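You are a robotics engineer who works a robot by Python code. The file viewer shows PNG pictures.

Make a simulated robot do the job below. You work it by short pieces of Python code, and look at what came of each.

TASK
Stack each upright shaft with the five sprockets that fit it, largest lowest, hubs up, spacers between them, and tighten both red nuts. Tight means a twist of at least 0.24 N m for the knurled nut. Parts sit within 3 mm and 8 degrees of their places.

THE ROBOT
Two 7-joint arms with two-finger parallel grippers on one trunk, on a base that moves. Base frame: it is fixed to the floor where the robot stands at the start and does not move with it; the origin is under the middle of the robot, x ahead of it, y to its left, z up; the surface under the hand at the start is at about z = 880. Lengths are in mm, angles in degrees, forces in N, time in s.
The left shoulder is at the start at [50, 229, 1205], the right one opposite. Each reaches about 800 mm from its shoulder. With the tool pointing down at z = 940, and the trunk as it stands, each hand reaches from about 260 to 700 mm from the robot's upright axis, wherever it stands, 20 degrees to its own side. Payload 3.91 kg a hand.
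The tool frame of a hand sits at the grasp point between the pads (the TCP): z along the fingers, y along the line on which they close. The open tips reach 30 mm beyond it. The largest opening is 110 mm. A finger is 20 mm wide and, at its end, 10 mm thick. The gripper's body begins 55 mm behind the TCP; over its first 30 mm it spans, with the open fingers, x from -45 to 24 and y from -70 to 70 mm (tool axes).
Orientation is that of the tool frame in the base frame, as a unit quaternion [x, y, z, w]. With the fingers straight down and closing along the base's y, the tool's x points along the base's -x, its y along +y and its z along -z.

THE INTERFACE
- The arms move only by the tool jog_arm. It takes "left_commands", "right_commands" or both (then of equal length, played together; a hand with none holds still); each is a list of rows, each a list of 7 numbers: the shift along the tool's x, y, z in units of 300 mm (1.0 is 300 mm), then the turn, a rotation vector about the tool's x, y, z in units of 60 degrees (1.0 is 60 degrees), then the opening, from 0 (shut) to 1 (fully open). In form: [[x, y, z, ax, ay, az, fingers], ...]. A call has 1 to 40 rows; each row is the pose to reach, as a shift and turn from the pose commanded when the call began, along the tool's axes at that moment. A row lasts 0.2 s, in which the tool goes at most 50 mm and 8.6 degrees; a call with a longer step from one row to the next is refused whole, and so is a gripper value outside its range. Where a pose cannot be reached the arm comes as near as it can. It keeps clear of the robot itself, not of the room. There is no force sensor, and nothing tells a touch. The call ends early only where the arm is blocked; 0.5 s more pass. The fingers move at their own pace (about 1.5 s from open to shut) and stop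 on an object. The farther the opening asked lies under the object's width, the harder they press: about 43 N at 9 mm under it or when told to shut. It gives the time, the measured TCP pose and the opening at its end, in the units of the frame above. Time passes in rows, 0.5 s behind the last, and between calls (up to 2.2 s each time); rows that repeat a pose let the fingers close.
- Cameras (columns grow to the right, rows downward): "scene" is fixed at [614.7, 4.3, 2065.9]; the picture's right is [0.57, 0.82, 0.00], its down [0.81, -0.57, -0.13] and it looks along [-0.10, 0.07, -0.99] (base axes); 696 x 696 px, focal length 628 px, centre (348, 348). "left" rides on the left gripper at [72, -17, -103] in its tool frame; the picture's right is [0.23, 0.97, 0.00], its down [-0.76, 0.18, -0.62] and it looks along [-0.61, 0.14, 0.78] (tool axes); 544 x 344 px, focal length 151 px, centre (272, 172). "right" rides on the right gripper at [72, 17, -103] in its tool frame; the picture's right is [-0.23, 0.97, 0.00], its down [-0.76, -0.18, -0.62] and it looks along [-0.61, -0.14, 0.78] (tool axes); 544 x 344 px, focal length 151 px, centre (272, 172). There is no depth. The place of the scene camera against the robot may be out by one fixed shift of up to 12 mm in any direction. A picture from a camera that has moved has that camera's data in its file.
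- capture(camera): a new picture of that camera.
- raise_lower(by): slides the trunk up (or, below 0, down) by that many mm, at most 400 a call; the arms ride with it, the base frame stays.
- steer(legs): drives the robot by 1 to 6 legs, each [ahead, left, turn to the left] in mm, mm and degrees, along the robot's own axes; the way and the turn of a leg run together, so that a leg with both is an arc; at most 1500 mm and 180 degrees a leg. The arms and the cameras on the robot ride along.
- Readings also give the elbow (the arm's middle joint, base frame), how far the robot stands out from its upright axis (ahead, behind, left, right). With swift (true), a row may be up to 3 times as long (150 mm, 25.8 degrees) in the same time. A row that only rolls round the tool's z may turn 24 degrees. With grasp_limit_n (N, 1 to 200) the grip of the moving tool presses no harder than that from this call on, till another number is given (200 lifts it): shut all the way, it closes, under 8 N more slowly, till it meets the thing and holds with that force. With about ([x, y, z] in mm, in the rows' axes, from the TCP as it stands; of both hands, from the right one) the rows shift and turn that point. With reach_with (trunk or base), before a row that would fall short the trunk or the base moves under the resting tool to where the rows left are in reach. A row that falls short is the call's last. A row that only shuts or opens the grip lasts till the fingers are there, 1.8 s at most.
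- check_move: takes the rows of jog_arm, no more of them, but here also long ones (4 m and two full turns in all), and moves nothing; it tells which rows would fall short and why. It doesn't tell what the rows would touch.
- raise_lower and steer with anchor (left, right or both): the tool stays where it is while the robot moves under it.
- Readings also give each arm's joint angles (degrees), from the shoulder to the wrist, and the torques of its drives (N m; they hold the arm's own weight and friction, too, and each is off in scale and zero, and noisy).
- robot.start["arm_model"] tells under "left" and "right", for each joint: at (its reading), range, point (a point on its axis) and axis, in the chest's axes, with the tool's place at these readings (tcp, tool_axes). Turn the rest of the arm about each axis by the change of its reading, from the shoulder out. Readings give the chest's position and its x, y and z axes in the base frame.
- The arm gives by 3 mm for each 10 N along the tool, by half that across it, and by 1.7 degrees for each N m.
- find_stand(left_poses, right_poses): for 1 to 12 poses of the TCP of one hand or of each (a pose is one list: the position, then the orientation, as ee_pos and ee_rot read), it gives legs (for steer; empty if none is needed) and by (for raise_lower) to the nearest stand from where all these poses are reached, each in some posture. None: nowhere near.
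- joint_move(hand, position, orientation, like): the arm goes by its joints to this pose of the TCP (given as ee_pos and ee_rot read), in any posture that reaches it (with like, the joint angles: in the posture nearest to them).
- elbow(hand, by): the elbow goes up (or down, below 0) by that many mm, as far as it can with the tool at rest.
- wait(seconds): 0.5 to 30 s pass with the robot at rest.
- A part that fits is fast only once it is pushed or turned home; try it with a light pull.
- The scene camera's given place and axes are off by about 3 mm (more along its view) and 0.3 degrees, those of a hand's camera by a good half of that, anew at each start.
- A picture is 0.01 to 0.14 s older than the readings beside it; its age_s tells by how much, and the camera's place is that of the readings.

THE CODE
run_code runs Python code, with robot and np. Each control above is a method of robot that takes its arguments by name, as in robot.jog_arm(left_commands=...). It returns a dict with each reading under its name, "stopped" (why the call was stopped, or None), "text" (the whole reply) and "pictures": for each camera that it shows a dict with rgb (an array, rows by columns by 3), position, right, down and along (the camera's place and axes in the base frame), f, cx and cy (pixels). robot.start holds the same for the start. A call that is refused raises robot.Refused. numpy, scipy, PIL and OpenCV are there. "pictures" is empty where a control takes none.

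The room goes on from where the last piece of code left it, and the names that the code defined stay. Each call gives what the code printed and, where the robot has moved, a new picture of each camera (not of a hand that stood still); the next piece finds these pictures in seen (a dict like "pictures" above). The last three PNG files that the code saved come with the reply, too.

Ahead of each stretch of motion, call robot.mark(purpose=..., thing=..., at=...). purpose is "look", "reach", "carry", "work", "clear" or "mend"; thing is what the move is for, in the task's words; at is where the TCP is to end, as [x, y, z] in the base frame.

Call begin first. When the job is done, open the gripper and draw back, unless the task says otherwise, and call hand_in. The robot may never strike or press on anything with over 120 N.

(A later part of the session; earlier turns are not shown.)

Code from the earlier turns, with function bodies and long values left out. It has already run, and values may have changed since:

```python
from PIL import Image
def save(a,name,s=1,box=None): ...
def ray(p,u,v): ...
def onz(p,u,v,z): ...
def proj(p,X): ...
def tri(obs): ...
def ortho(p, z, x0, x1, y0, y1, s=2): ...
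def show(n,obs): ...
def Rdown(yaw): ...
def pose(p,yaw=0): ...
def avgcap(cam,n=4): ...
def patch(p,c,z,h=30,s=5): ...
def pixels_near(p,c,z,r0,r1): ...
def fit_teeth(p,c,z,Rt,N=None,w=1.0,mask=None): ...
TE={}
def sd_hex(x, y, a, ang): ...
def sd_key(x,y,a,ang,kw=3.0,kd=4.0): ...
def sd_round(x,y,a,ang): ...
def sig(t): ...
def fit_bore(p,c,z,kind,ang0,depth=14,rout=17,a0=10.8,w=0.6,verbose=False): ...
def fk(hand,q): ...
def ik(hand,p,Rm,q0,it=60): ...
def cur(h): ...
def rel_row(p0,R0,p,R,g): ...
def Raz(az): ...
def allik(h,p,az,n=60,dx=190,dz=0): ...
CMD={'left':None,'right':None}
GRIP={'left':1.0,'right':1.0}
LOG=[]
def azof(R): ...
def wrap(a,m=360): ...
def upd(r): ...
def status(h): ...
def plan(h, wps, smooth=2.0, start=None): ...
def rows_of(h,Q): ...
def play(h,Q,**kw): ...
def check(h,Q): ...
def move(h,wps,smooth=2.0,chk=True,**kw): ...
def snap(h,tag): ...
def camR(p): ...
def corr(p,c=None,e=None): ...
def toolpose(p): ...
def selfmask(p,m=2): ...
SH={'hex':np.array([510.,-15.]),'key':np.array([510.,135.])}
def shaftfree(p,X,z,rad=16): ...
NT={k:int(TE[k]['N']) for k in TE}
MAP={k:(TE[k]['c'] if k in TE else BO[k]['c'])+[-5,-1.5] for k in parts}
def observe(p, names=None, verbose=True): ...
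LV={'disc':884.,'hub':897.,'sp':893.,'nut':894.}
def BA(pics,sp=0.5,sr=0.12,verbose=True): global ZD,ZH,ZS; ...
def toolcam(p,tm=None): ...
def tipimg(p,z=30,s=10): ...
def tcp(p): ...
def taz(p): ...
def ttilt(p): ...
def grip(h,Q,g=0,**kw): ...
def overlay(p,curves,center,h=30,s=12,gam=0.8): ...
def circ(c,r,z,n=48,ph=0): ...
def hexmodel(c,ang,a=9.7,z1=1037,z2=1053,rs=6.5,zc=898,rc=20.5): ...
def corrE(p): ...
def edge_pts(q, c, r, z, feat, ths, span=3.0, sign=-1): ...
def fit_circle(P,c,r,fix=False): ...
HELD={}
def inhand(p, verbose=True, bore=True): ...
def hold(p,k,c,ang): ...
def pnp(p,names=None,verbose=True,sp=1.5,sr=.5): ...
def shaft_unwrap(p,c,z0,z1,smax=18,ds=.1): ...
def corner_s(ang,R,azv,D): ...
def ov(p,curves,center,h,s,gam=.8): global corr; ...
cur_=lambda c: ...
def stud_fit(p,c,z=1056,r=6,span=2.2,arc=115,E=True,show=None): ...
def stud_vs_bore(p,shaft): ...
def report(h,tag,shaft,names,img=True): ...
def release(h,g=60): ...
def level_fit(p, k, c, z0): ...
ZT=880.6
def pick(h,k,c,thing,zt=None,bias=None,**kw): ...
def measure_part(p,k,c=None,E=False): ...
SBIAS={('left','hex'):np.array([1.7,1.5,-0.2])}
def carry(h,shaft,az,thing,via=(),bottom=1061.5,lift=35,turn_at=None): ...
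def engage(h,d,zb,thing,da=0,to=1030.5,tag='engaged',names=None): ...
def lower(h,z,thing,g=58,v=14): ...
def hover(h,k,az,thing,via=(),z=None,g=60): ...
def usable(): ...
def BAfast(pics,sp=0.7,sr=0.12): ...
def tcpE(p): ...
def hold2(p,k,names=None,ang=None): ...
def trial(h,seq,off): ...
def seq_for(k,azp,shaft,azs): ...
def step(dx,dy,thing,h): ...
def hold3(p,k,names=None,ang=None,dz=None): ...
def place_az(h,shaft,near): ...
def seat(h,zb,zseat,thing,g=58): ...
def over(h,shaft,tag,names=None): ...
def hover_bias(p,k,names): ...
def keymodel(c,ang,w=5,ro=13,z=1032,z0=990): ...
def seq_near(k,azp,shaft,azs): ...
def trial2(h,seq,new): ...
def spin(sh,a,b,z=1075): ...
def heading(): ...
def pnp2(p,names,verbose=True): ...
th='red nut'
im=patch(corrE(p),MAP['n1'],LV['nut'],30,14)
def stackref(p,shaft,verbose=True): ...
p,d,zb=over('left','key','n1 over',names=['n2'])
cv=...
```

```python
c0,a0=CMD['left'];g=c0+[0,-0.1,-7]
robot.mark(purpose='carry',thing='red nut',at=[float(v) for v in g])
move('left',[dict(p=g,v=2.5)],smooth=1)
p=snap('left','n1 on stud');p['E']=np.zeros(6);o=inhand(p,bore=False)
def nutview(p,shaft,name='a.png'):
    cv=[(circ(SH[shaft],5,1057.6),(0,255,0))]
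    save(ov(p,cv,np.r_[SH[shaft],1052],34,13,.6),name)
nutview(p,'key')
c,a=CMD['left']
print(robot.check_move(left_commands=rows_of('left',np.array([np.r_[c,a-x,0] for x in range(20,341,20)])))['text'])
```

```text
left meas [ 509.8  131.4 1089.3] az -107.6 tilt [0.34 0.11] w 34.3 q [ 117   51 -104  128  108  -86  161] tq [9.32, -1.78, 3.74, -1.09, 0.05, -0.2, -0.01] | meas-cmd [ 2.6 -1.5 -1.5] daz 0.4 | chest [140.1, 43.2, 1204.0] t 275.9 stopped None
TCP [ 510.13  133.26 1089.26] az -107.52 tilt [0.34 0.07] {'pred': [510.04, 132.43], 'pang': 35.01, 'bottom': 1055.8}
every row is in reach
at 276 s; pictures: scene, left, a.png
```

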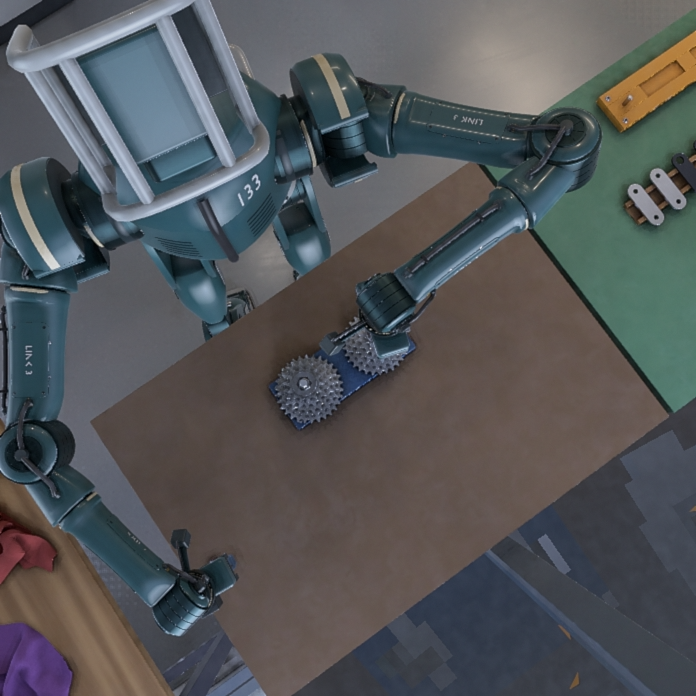

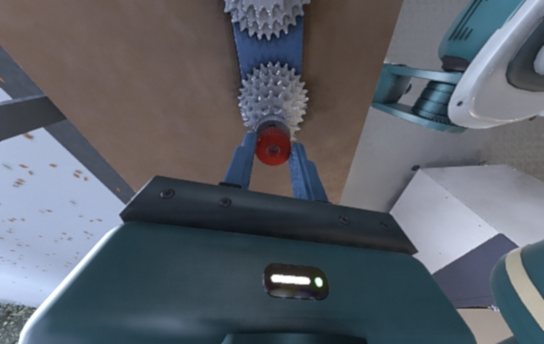

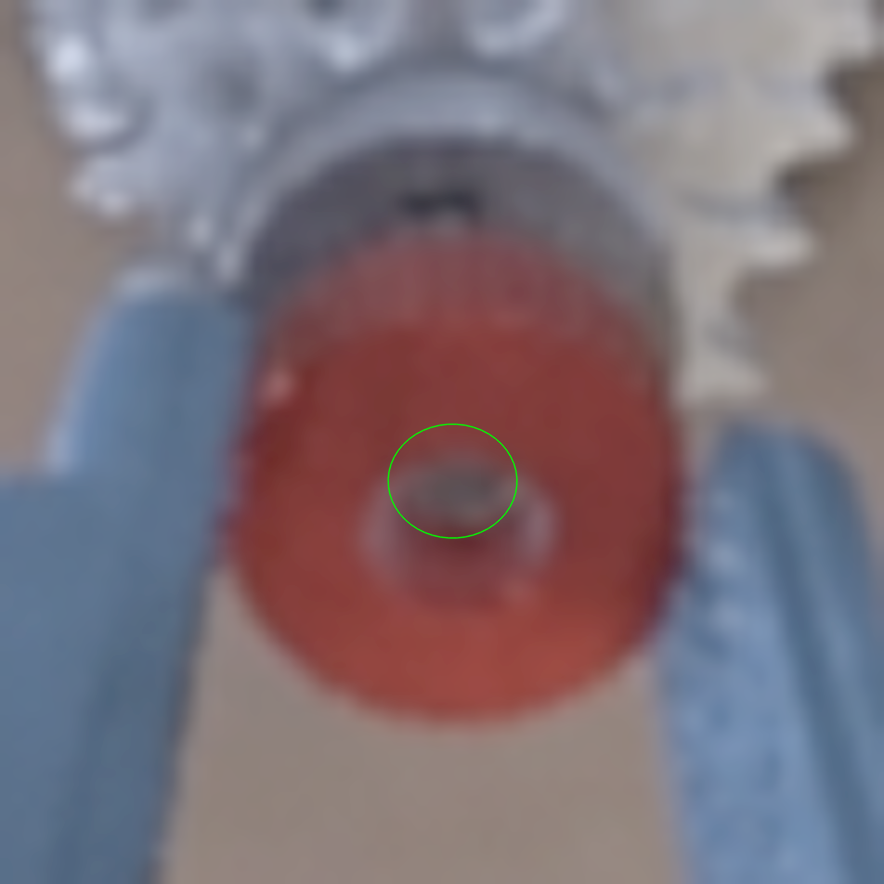

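```python
def helix(h,turn,off,pitch=1.75,pre=0.,step=8.4,pre_deg=40):
    c,a=CMD[h];n=int(np.ceil(abs(turn)/step));s=np.arange(1,n+1)/n*turn
    ax=c+np.r_[Raz(a).apply(off)[:2],0]
    Q=[]
    for x in s:
        P=ax-np.r_[Raz(a-x).apply(off)[:2],0];P[2]-=pitch*x/360+pre*min(1,abs(x)/pre_deg)
        Q.append(np.r_[P,a-x,GRIP[h]*110])
    return np.array(Q)
Q=helix('left',324,HELD['left']['off'],pre=1.5)
print(len(Q),np.round(Q[[0,10,20,-1]],2),check('left',Q))
robot.mark(purpose='work',thing='red nut',at=[float(v) for v in Q[-1,:3]])
play('left',Q);status('left')
p=snap('left','n1 stroke1');p['E']=np.zeros(6);o=inhand(p,bore=False);nutview(p,'key')
```

```text
39 [[ 507.29  132.81 1090.5   243.69    0.  ]
 [ 507.75  131.71 1088.9   160.62    0.  ]
 [ 506.72  131.12 1088.5    77.54    0.  ]
 [ 506.61  132.85 1087.77  -72.      0.  ]] every row is in reach
left meas [ 510.2  132.9 1085.6] az -71.8 tilt [0.48 0.08] w 34.3 q [  97   51  -82  128  102  -98 -160] tq [9.57, -0.58, 4.07, -0.31, 0.35, -0.18, -0.05] | meas-cmd [ 3.6  0.  -2.2] daz 0.2 | chest [140.8, 42.8, 1204.0] t 284.1 stopped None
TCP [ 510.07  134.25 1084.76] az -71.75 tilt [0.41 0.  ] {'pred': [510.56, 133.4], 'pang': 70.78, 'bottom': 1051.29}
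at 284 s; pictures: scene, left, a.png
```

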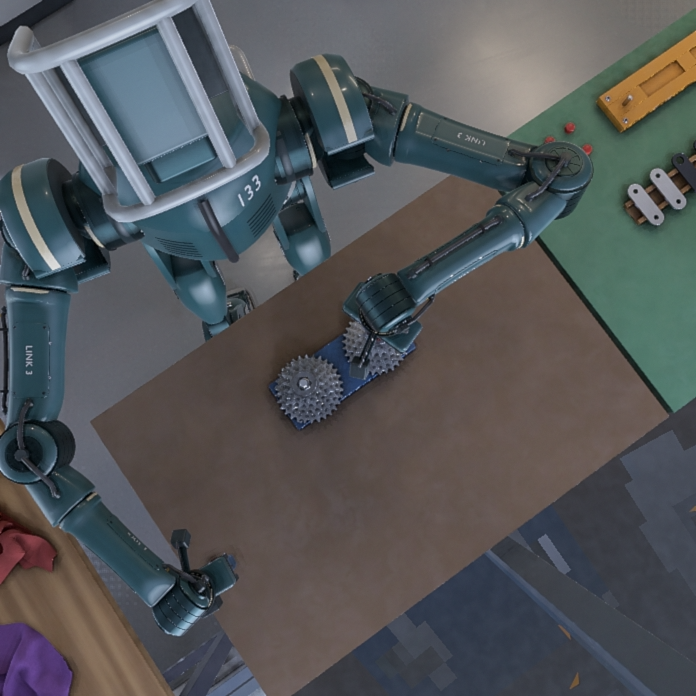

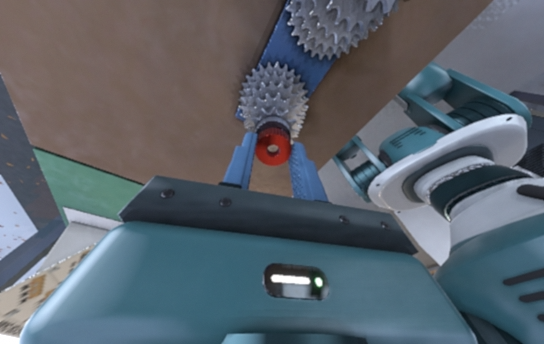

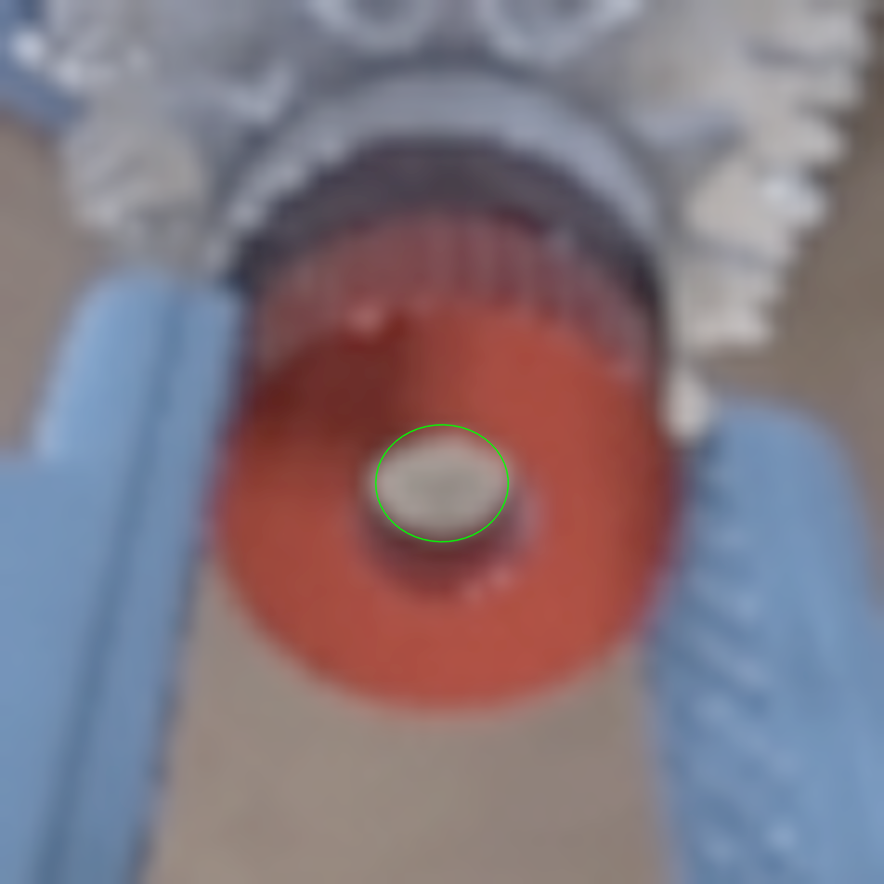

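```python
def rewind(h,turn,shift=(0,0,0),g=50,step=22.):
    c,a=CMD[h];c2=c+np.array(shift,float)
    n=int(np.ceil((turn-8-10)/step));s=np.r_[8,8+np.arange(1,n+1)/n*(turn-18),turn]
    return np.array([np.r_[c,a,g]]+[np.r_[c2,a+x,g] for x in s])
Q=rewind('left',324,shift=(0.28,-0.85,0))
print(len(Q),check('left',Q))
robot.mark(purpose='work',thing='red nut',at=[float(v) for v in Q[-1,:3]])
play('left',Q);status('left')
p=snap('left','n1 rewound1');p['E']=np.zeros(6);nutview(p,'key');print(tcp(p)[0])
```

```text
17 every row is in reach
left meas [ 509.   130.3 1087.1] az -107.7 tilt [0.02 0.16] w 50.1 q [ 116   50 -104  128  107  -86  161] tq [9.46, -2.57, 4.11, -1.39, -0.05, -0.04, 0.05] | meas-cmd [ 2.1 -1.7 -0.7] daz 0.3 | chest [140.0, 42.0, 1204.2] t 288.3 stopped None
[ 510.72416388  132.5220157  1086.49271071]
at 288 s; pictures: scene, left, a.png
```

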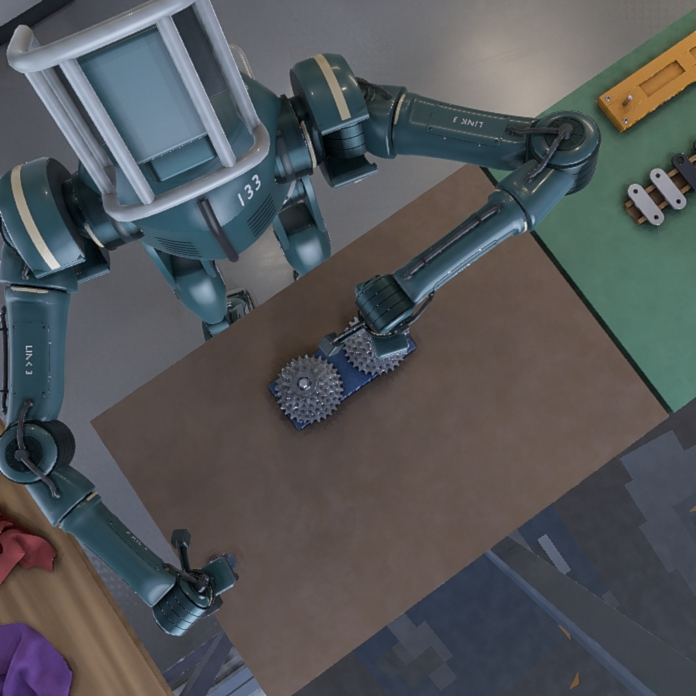

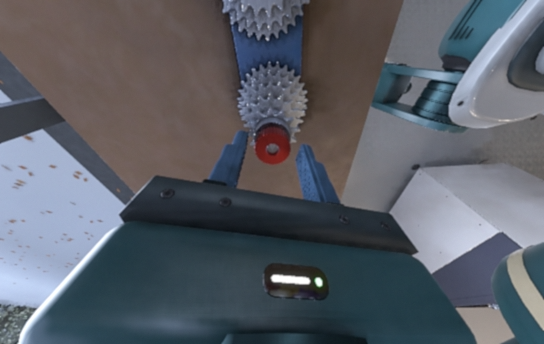

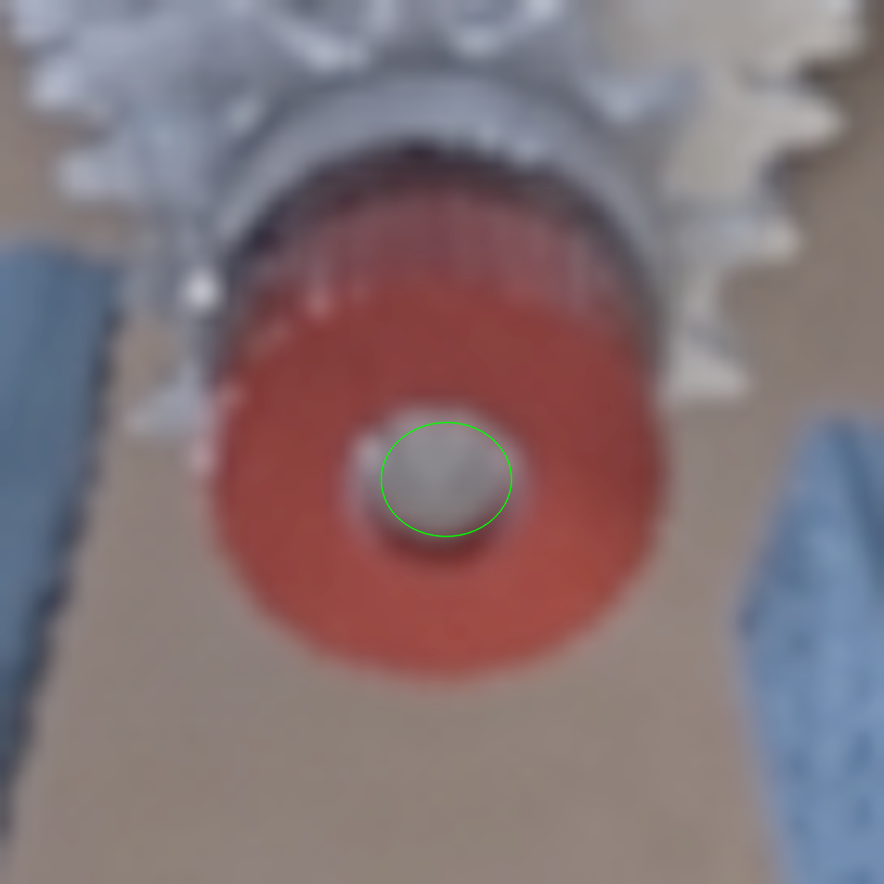

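```python
def redness(rgb):
    f=rgb.astype(float);return (f[...,0]-(f[...,1]+f[...,2])/2)
def nutfit(p,shaft,z0=1059,show='a.png',arc=75):
    q=corr(p);red=redness(q['rgb']);c=np.array(SH[shaft],float)
    azc=np.degrees(np.arctan2(c[1]-q['position'][1],c[0]-q['position'][0]))
    cs=c.copy()
    for it in range(3):
        P=edge_pts(q,cs,5.3,1057.6,q['rgb'][...,1].astype(float),azc+np.arange(-120,121,6),span=1.8);x,e=fit_circle(P,cs,5.3);cs=x[:2]
    rs=x[2];cn=cs.copy()
    for it in range(3):
        P=edge_pts(q,cn,17.8,z0,red,azc+np.arange(-arc,arc+1,3),span=3);x,e=fit_circle(P,cn,17.8);cn=x[:2]
    u=np.array([np.cos(np.radians(azc)),np.sin(np.radians(azc))]);D=np.linalg.norm(cs-q['position'][:2]);H=q['position'][2]-z0
    far=(cn-cs)@u+x[2]
    ztop=q['position'][2]-H*(D+17.8)/(D+far)
    T,R=tcp(p);off=R.T@(np.r_[cs,T[2]-28]-T)
    print('stud',np.round(cs-c,2),'r %.2f'%rs,'nut',np.round(cn-c,2),'r %.2f e %.2f'%(x[2],e),'top z %.2f'%ztop,'TCP',np.round(T,2),'stud in tool',np.round(off[:2],2))
    if show:
        p['E']=np.zeros(6)
        save(ov(p,[(circ(cs,rs,1057.6),(0,255,0)),(circ(cs,17.8,ztop),(0,255,255)),(circ(cs,17.8,ztop-14.4),(255,255,0)),(circ(cs,19.8,1040.7),(255,0,255))],np.r_[c,1052],34,13,.6),show)
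    return cs,ztop,off
nutfit(p,'key')
nutfit(LOG[-2],'key',z0=1066,show='b.png')
```

```text
stud [ 0.77 -1.63] r 5.89 nut [0.82 0.65] r 17.26 e 0.08 top z 1061.39 TCP [ 510.72  132.52 1086.49] stud in tool [ 0.16 -0.88]
stud [ 0.42 -0.49] r 4.88 nut [ 0.48 -1.58] r 16.80 e 0.21 top z 1063.30 TCP [ 510.07  134.25 1084.76] stud in tool [ 1.09 -0.64]
at 288 s; pictures: a.png, b.png
```

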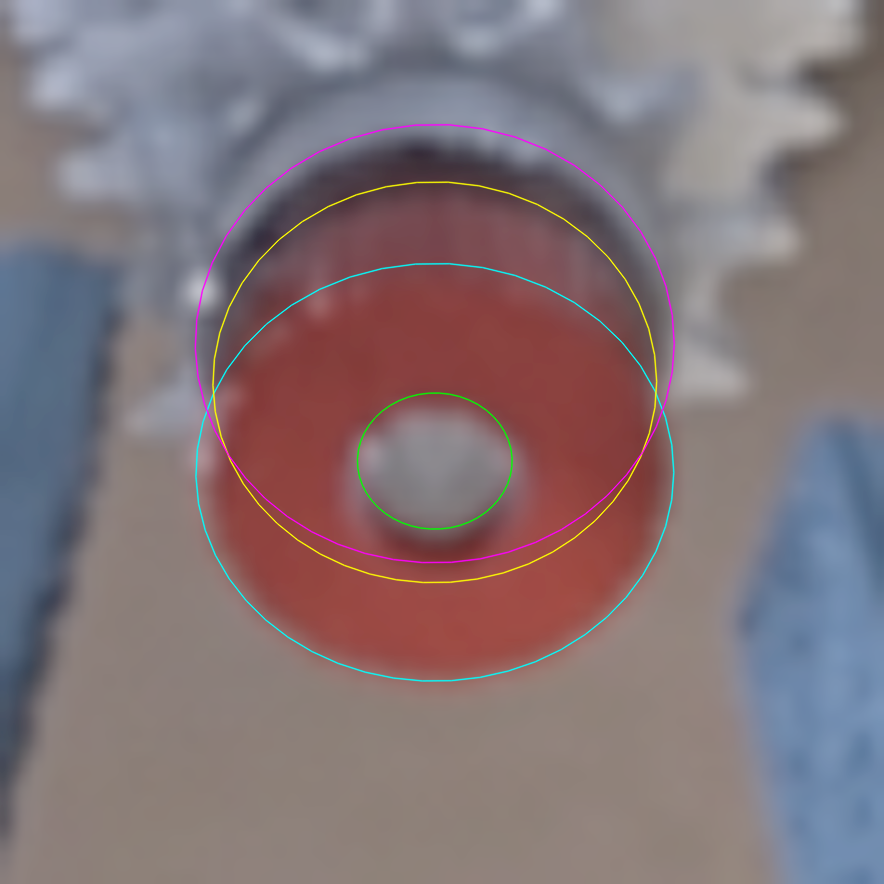

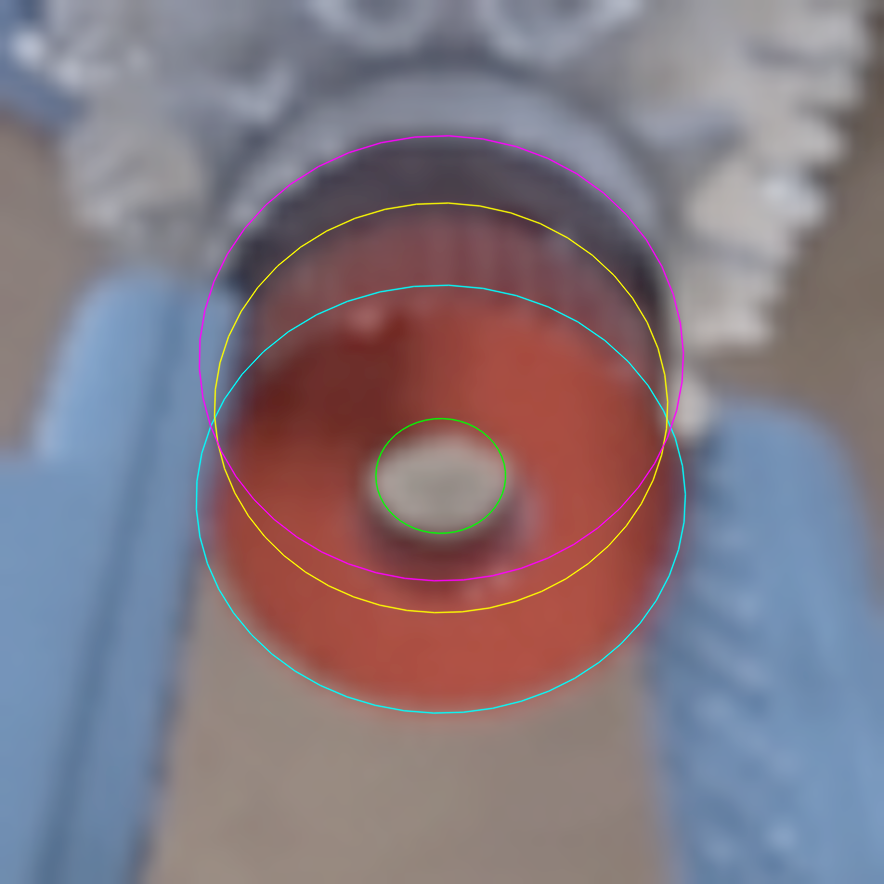

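```python
c,a=CMD['left'];g=c+[0.5,1.0,-7]
robot.mark(purpose='work',thing='red nut',at=[float(g[0]),float(g[1]),float(g[2]-2.5)])
Q0=np.array([np.r_[c+(g-c)*0.6,a,46],np.r_[g,a,44],np.r_[g,a,0]])
def spin(c,a,turn,pre=1.0,pitch=1.75,step=20.,g=0):
    # two slow rows carry the feed, the rest only roll
    dz=pre+pitch*turn/720
    n=int(np.ceil((turn-16-16)/step));s=np.r_[8,16,16+np.arange(1,n+1)/n*(turn-32),turn-8,turn]
    z=np.r_[dz/2,[dz]*(n+1),dz+pitch*turn/1440,dz+pitch*turn/720]
    return np.array([np.r_[c-[0,0,zz],a-x,g] for x,zz in zip(s,z)])
Q=np.vstack([Q0,spin(g,a,324)])
print(len(Q),check('left',Q))
play('left',Q,grasp_limit_n=25);status('left')
p=snap('left','n1 stroke2');nutfit(p,'key')
```

```text
22 every row is in reach
left meas [ 510.9  131.6 1077.3] az -72.0 tilt [0.16 0.03] w 34.4 q [  99   52  -86  129  101  -95 -161] tq [9.39, -1.25, 3.47, -0.08, 0.14, -0.36, -0.11] | meas-cmd [ 3.5 -1.4 -0.9] daz -0.0 | chest [140.2, 41.8, 1204.4] t 294.0 stopped None
stud [ 0.82 -1.12] r 5.19 nut [ 0.66 -1.26] r 17.49 e 0.18 top z 1058.53 TCP [ 511.15  133.12 1077.52] stud in tool [ 0.5  -0.17]
at 294 s; pictures: scene, left, a.png
```

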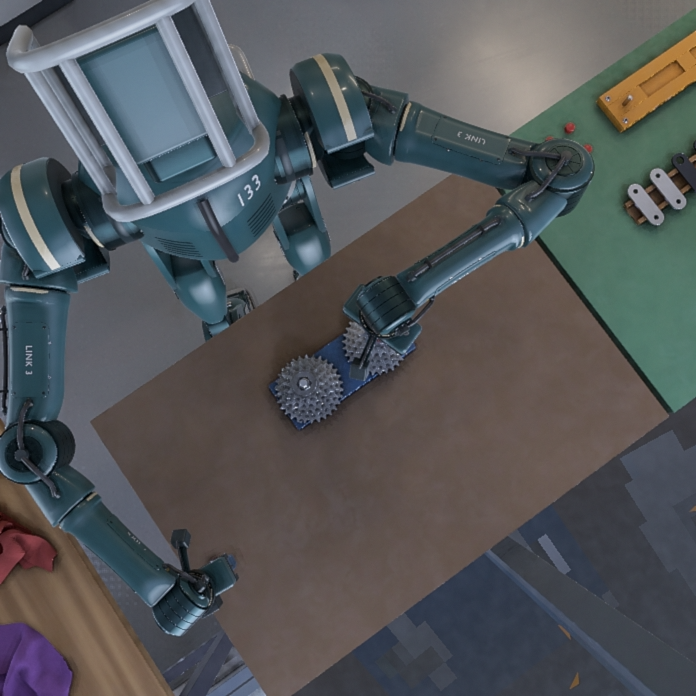

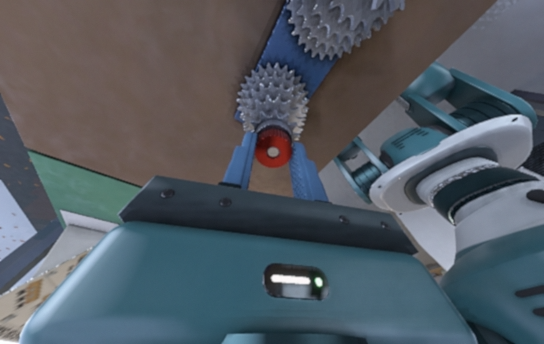

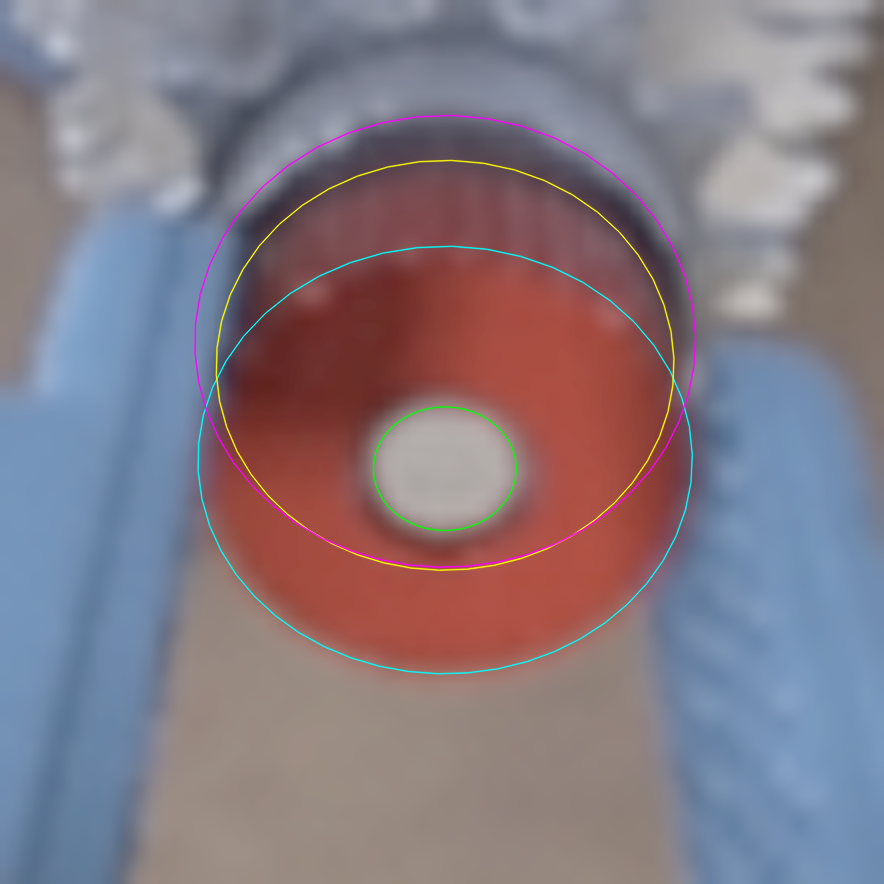

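```python
Q=rewind('left',324,shift=(0.1,-0.1,0),g=46)
c,a=Q[-1,:3],Q[-1,3]
Q=np.vstack([Q,np.r_[c,a,0],spin(c,a,324,pre=0.2)])
print(len(Q),check('left',Q))
robot.mark(purpose='work',thing='red nut',at=[float(v) for v in Q[-1,:3]])
play('left',Q,grasp_limit_n=25);status('left')
p=snap('left','n1 stroke3');nutfit(p,'key',z0=1057)
```

```text
37 every row is in reach
left meas [ 511.1  131.4 1075.5] az -71.6 tilt [0.16 0.03] w 34.4 q [  98   52  -86  129  100  -95 -161] tq [9.99, -1.65, 3.46, -0.49, -0.03, -0.03, -0.15] | meas-cmd [ 3.6 -1.5 -0.9] daz 0.4 | chest [139.8, 42.0, 1204.5] t 303.0 stopped None
stud [-0.14 -3.12] r 5.15 nut [-0.47 -2.95] r 17.36 e 0.16 top z 1056.83 TCP [ 509.78  132.25 1074.34] stud in tool [ 1.69 -0.29]
at 303 s; pictures: scene, a.png
```

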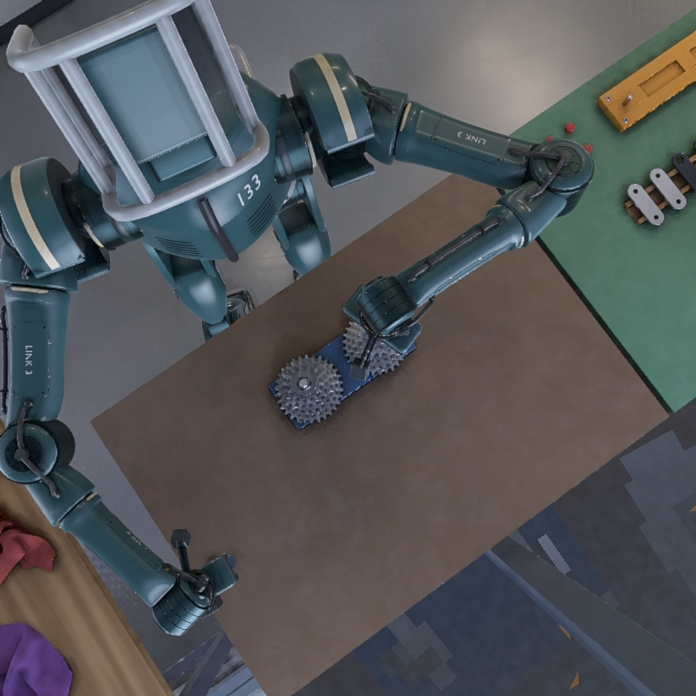

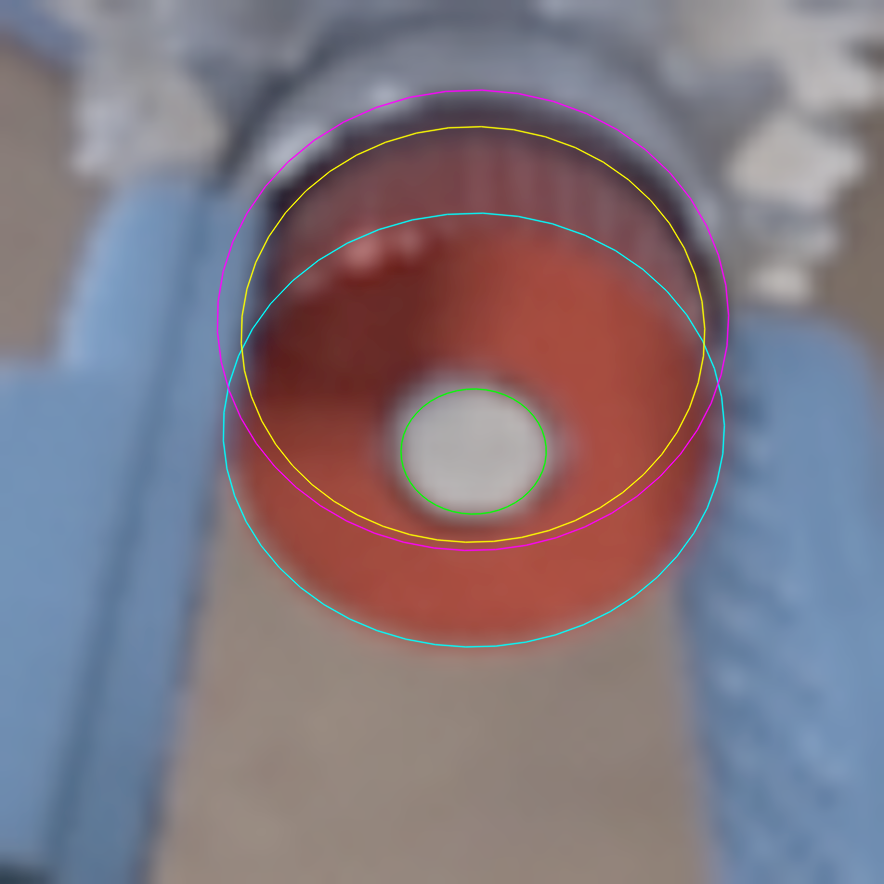

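```python
Q=rewind('left',324,shift=(0.2,-0.2,0),g=46)
c,a=Q[-1,:3],Q[-1,3]
Q=np.vstack([Q,np.r_[c,a,0],spin(c,a,216,pre=0.0)])
print(len(Q),check('left',Q))
robot.mark(purpose='work',thing='red nut',at=[float(v) for v in Q[-1,:3]])
play('left',Q,grasp_limit_n=18);status('left')
p=snap('left','n1 stroke4a');nutfit(p,'key',z0=1056)
```

```text
32 every row is in reach
left meas [ 509.9  132.8 1074.4] az 36.0 tilt [-0.11 -0.04] w 34.9 q [103  52 -91 129 102 -92 -54] tq [11.06, 0.1, 4.92, -1.73, -0.64, -0.3, -0.15] | meas-cmd [ 2.2  0.1 -1. ] daz 0.0 | chest [139.8, 42.0, 1204.7] t 311.3 stopped None
stud [ 2.61 -0.08] r 6.14 nut [ 2.45 -1.53] r 17.37 e 0.64 top z 1056.99 TCP [ 512.01  131.74 1073.57] stud in tool [ 2.38 -0.8 ]
at 311 s; pictures: scene, left, a.png
```

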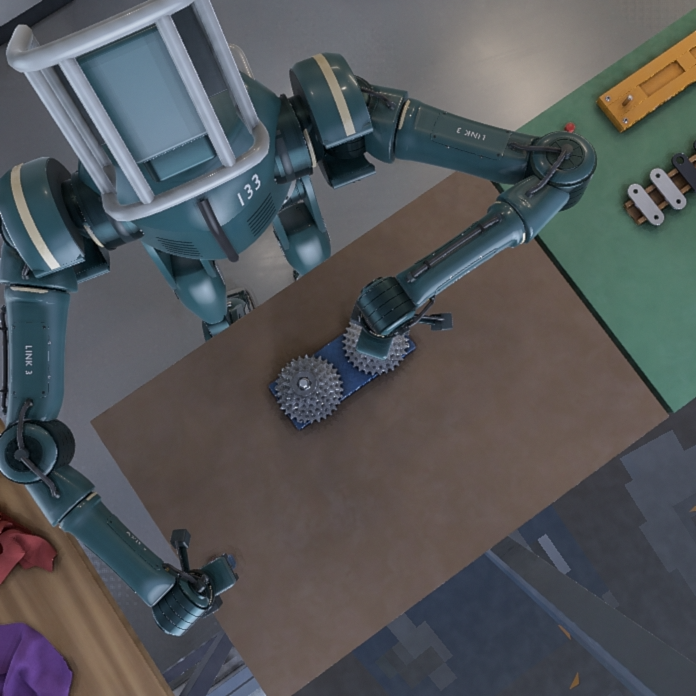

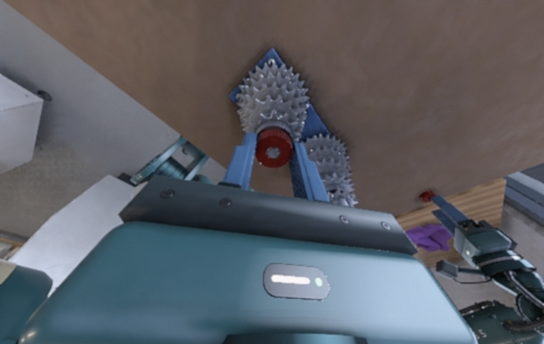

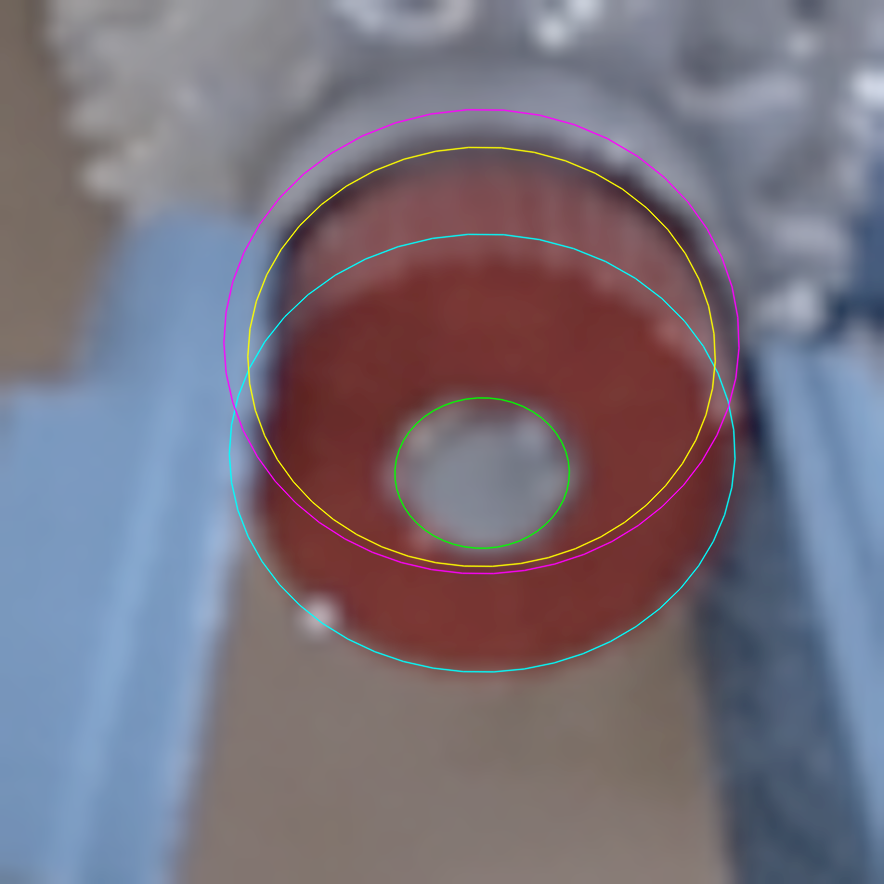

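```python
c,a=CMD['left'];Q=spin(c,a,108,pre=0.0,step=16)
robot.mark(purpose='work',thing='red nut',at=[float(v) for v in Q[-1,:3]])
play('left',Q,grasp_limit_n=18);status('left')
p=snap('left','n1 stroke4b');nutfit(p,'key',z0=1056)
```

```text
left meas [ 509.8  132.9 1073.9] az -71.9 tilt [ 0.25 -0.04] w 34.9 q [  97   52  -85  129  100  -95 -161] tq [9.86, -2.14, 4.41, -0.52, 0.11, 0.33, -0.08] | meas-cmd [ 2.1  0.2 -0.9] daz 0.1 | chest [140.2, 42.3, 1203.8] t 313.4 stopped None
stud [ 2.3  -1.22] r 5.15 nut [ 2.22 -1.44] r 17.50 e 0.16 top z 1055.42 TCP [ 512.48  133.78 1073.37] stud in tool [ 1.2  -0.14]
at 313 s; pictures: scene, left, a.png
```

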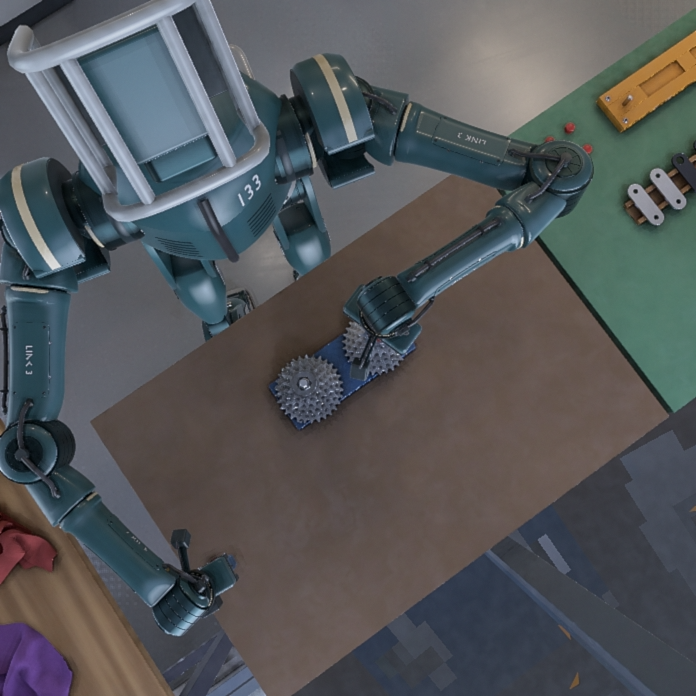

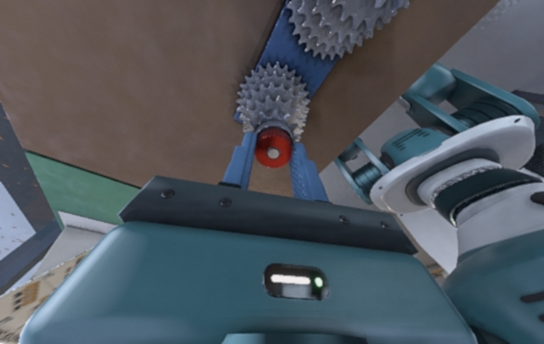

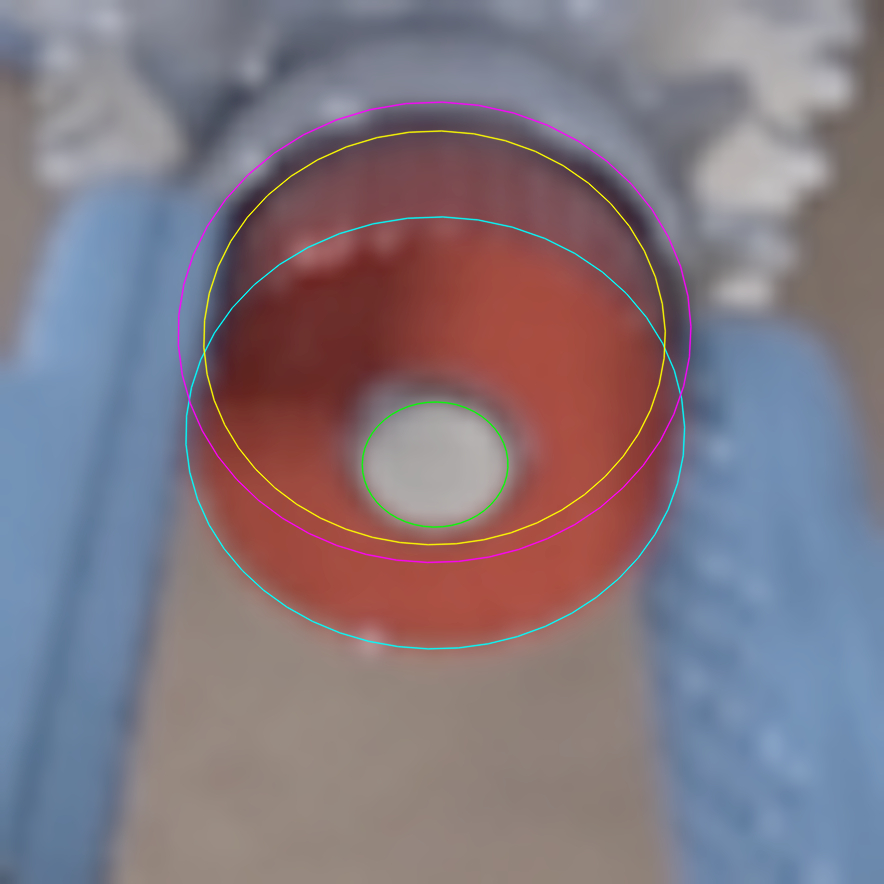

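```python
Q=rewind('left',324,shift=(0.0,-0.2,0),g=46)
c,a=Q[-1,:3],Q[-1,3]
Q=np.vstack([Q,np.r_[c,a,0],spin(c,a,130,pre=0.0,step=17)])
print(len(Q),check('left',Q))
robot.mark(purpose='work',thing='red nut',at=[float(v) for v in Q[-1,:3]])
play('left',Q,grasp_limit_n=18);status('left')
p=snap('left','n1 stroke5a');nutfit(p,'key',z0=1055)
```

```text
28 every row is in reach
left meas [ 509.8  131.6 1072.9] az 122.3 tilt [0.01 0.26] w 35.4 q [106  52 -95 129 102 -90  32] tq [9.69, -3.1, 4.56, -1.32, -0.1, 0.74, -0.15] | meas-cmd [ 2.1 -0.9 -1.3] daz 0.3 | chest [138.6, 42.7, 1206.5] t 320.8 stopped None
stud [0.67 1.77] r 6.22 nut [1.52 0.92] r 17.65 e 0.19 top z 1056.40 TCP [ 512.73  134.22 1073.08] stud in tool [ 1.83 -0.32]
at 321 s; pictures: scene, left, a.png
```

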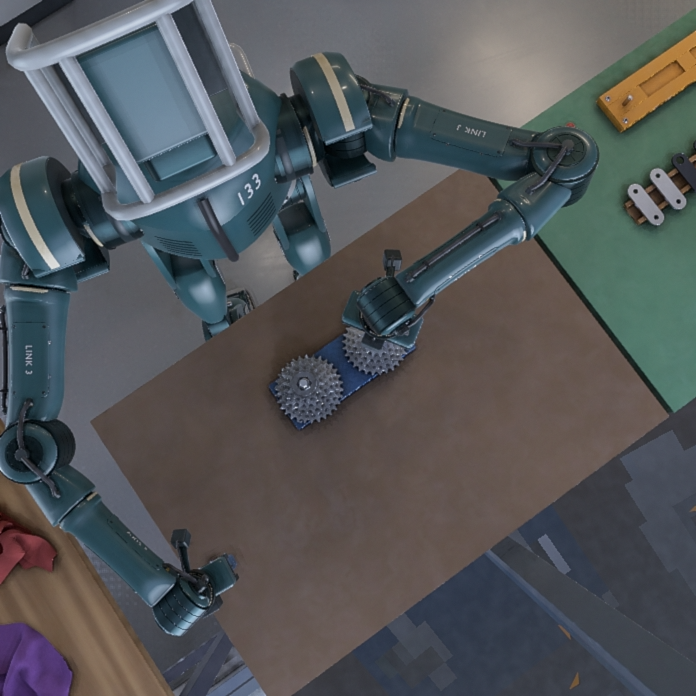

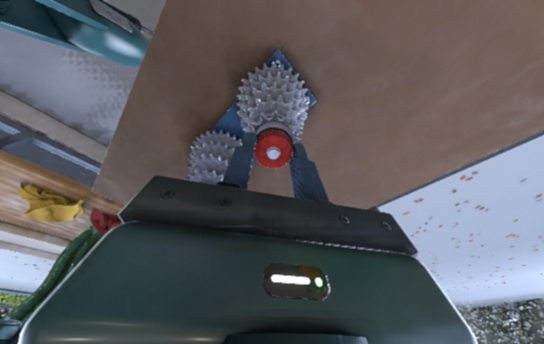

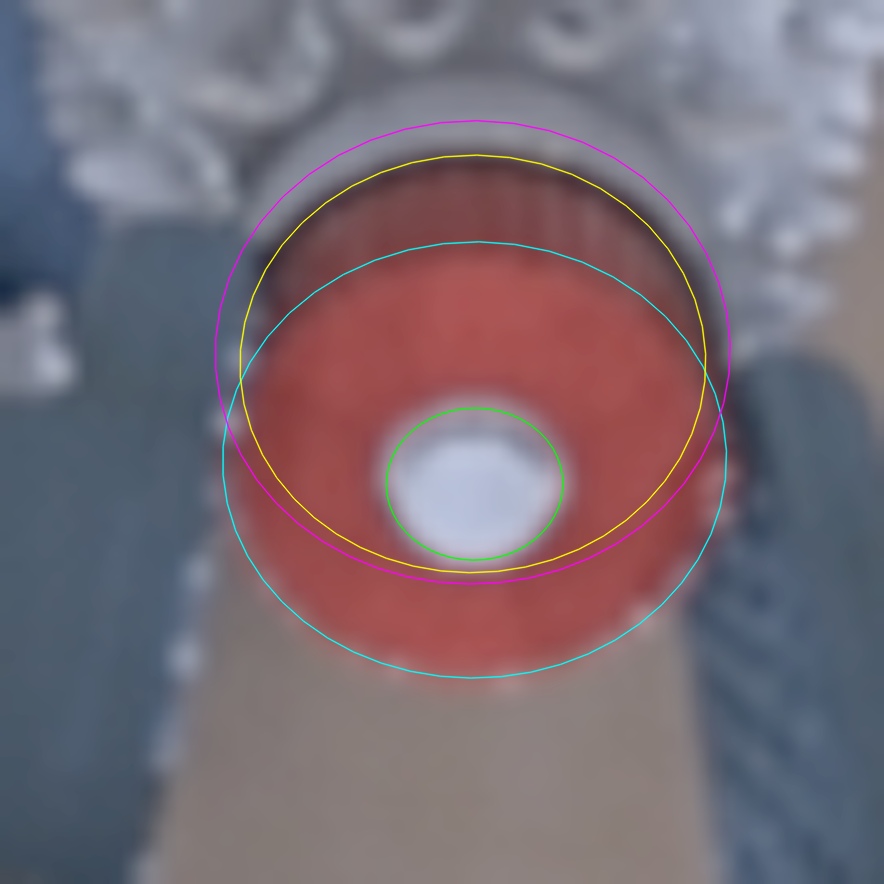

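```python
c,a=CMD['left'];Q=spin(c,a,100,pre=0.0,step=14)
robot.mark(purpose='work',thing='red nut',at=[float(v) for v in Q[-1,:3]])
r=play('left',Q,grasp_limit_n=18);status('left')
p=snap('left','n1 stroke5b');nutfit(p,'key',z0=1055)
print(r['text'])
```

```text
left meas [ 510.2  131.3 1072.5] az 22.0 tilt [0.29 0.29] w 35.4 q [102  52 -91 129 101 -92 -67] tq [9.85, -1.79, 4.59, -0.93, -0.21, 0.75, -0.1] | meas-cmd [ 2.5 -1.2 -1.2] daz 0.0 | chest [140.4, 43.4, 1205.4] t 323.0 stopped None
stud [2.56 0.23] r 6.55 nut [2.42 0.03] r 18.18 e 0.50 top z 1055.81 TCP [ 511.48  132.67 1072.62] stud in tool [ 2.15 -0.6 ]
clock: 323.0
left_ee_pos: [510.2, 131.3, 1072.5]
left_ee_rot: [0.982, 0.191, 0.003, -0.002]
left_gripper_width: 35.4
left_joint angles: [102.0, 51.7, -90.8, 128.7, 101.0, -92.3, -67.3]
left_joint torques: [9.85, -1.79, 4.59, -0.93, -0.21, 0.75, -0.1]
left_elbow: [491.4, 430.8, 1248.9]
right_ee_pos: [679.1, -338.8, 943.1]
right_ee_rot: [0.049, 0.999, 0.002, 0.001]
right_gripper_width: 59.1
right_joint angles: [84.3, 26.6, -93.5, 50.7, -89.7, 81.9, -163.9]
right_joint torques: [14.16, 1.08, 4.23, -0.69, -0.1, -0.15, 0.05]
right_elbow: [382.3, -376.3, 1174.2]
left joints allow a turn about the tool's z of: [100.0, -240.0]
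trunk travel left (down, up): [-425.0, 78.0]
robot x, y, heading: [135.8, 40.7, -13.5]
stands out: [660.0, 295.0, 519.0, 410.0]
chest position: [140.4, 43.4, 1205.4]
chest axes: [[0.9725, -0.233, 0.0003], [0.233, 0.9725, -0.0003], [-0.0002, 0.0004, 1.0]]
at 323 s; pictures: scene, left, a.png
```

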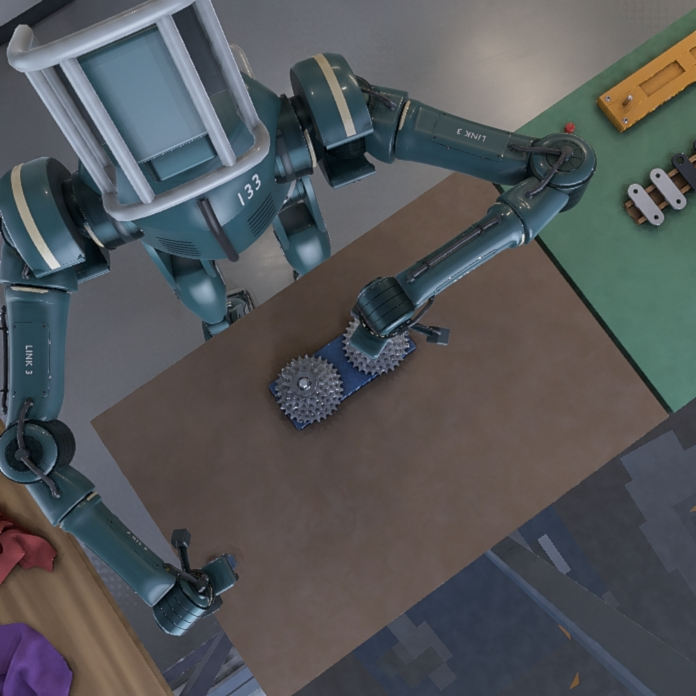

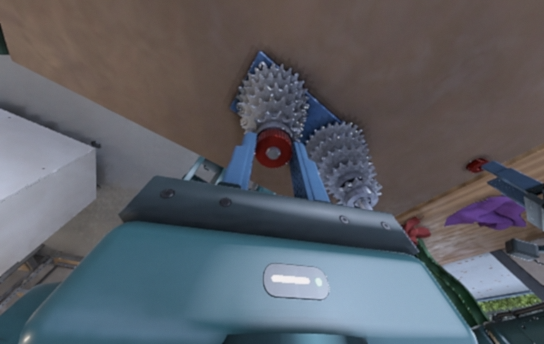

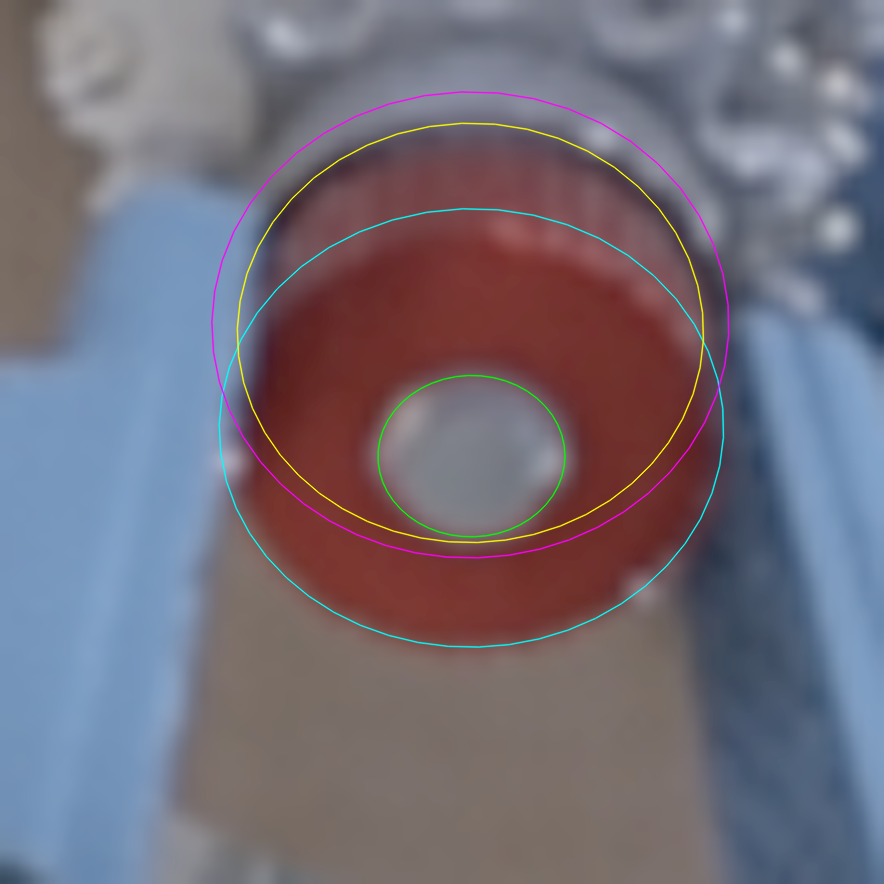

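```python
c,a=CMD['left'];Q=spin(c,a,94,pre=0.0,step=14)
robot.mark(purpose='work',thing='red nut',at=[float(v) for v in Q[-1,:3]])
r=play('left',Q,grasp_limit_n=18);status('left')
p=snap('left','n1 stroke5c');nutfit(p,'key',z0=1055,show=None)
ims=[np.array(Image.fromarray(l['rgb'][118:178,243:303].astype(np.uint8)).resize((480,480),Image.BICUBIC)) for l in LOG if l['tag'] in ('n1 stroke2','n1 stroke3','n1 stroke4b','n1 stroke5c')]
save(np.vstack([np.hstack(ims[:2]),np.hstack(ims[2:])]),'a.png')
```

```text
left meas [ 510.4  132.2 1071.6] az -72.0 tilt [0.04 0.25] w 35.4 q [  97   51  -86  128  100  -95 -161] tq [10.23, -1.58, 4.54, -1.25, -0.46, 0.27, -0.15] | meas-cmd [ 2.7 -0.3 -1.7] daz -0.0 | chest [140.3, 43.2, 1205.9] t 325.3 stopped None
stud [-0.67 -3.36] r 5.23 nut [-0.68 -3.79] r 17.27 e 0.13 top z 1053.82 TCP [ 509.72  131.22 1071.98] stud in tool [ 0.89 -0.11]
at 325 s; pictures: scene, left, a.png
```

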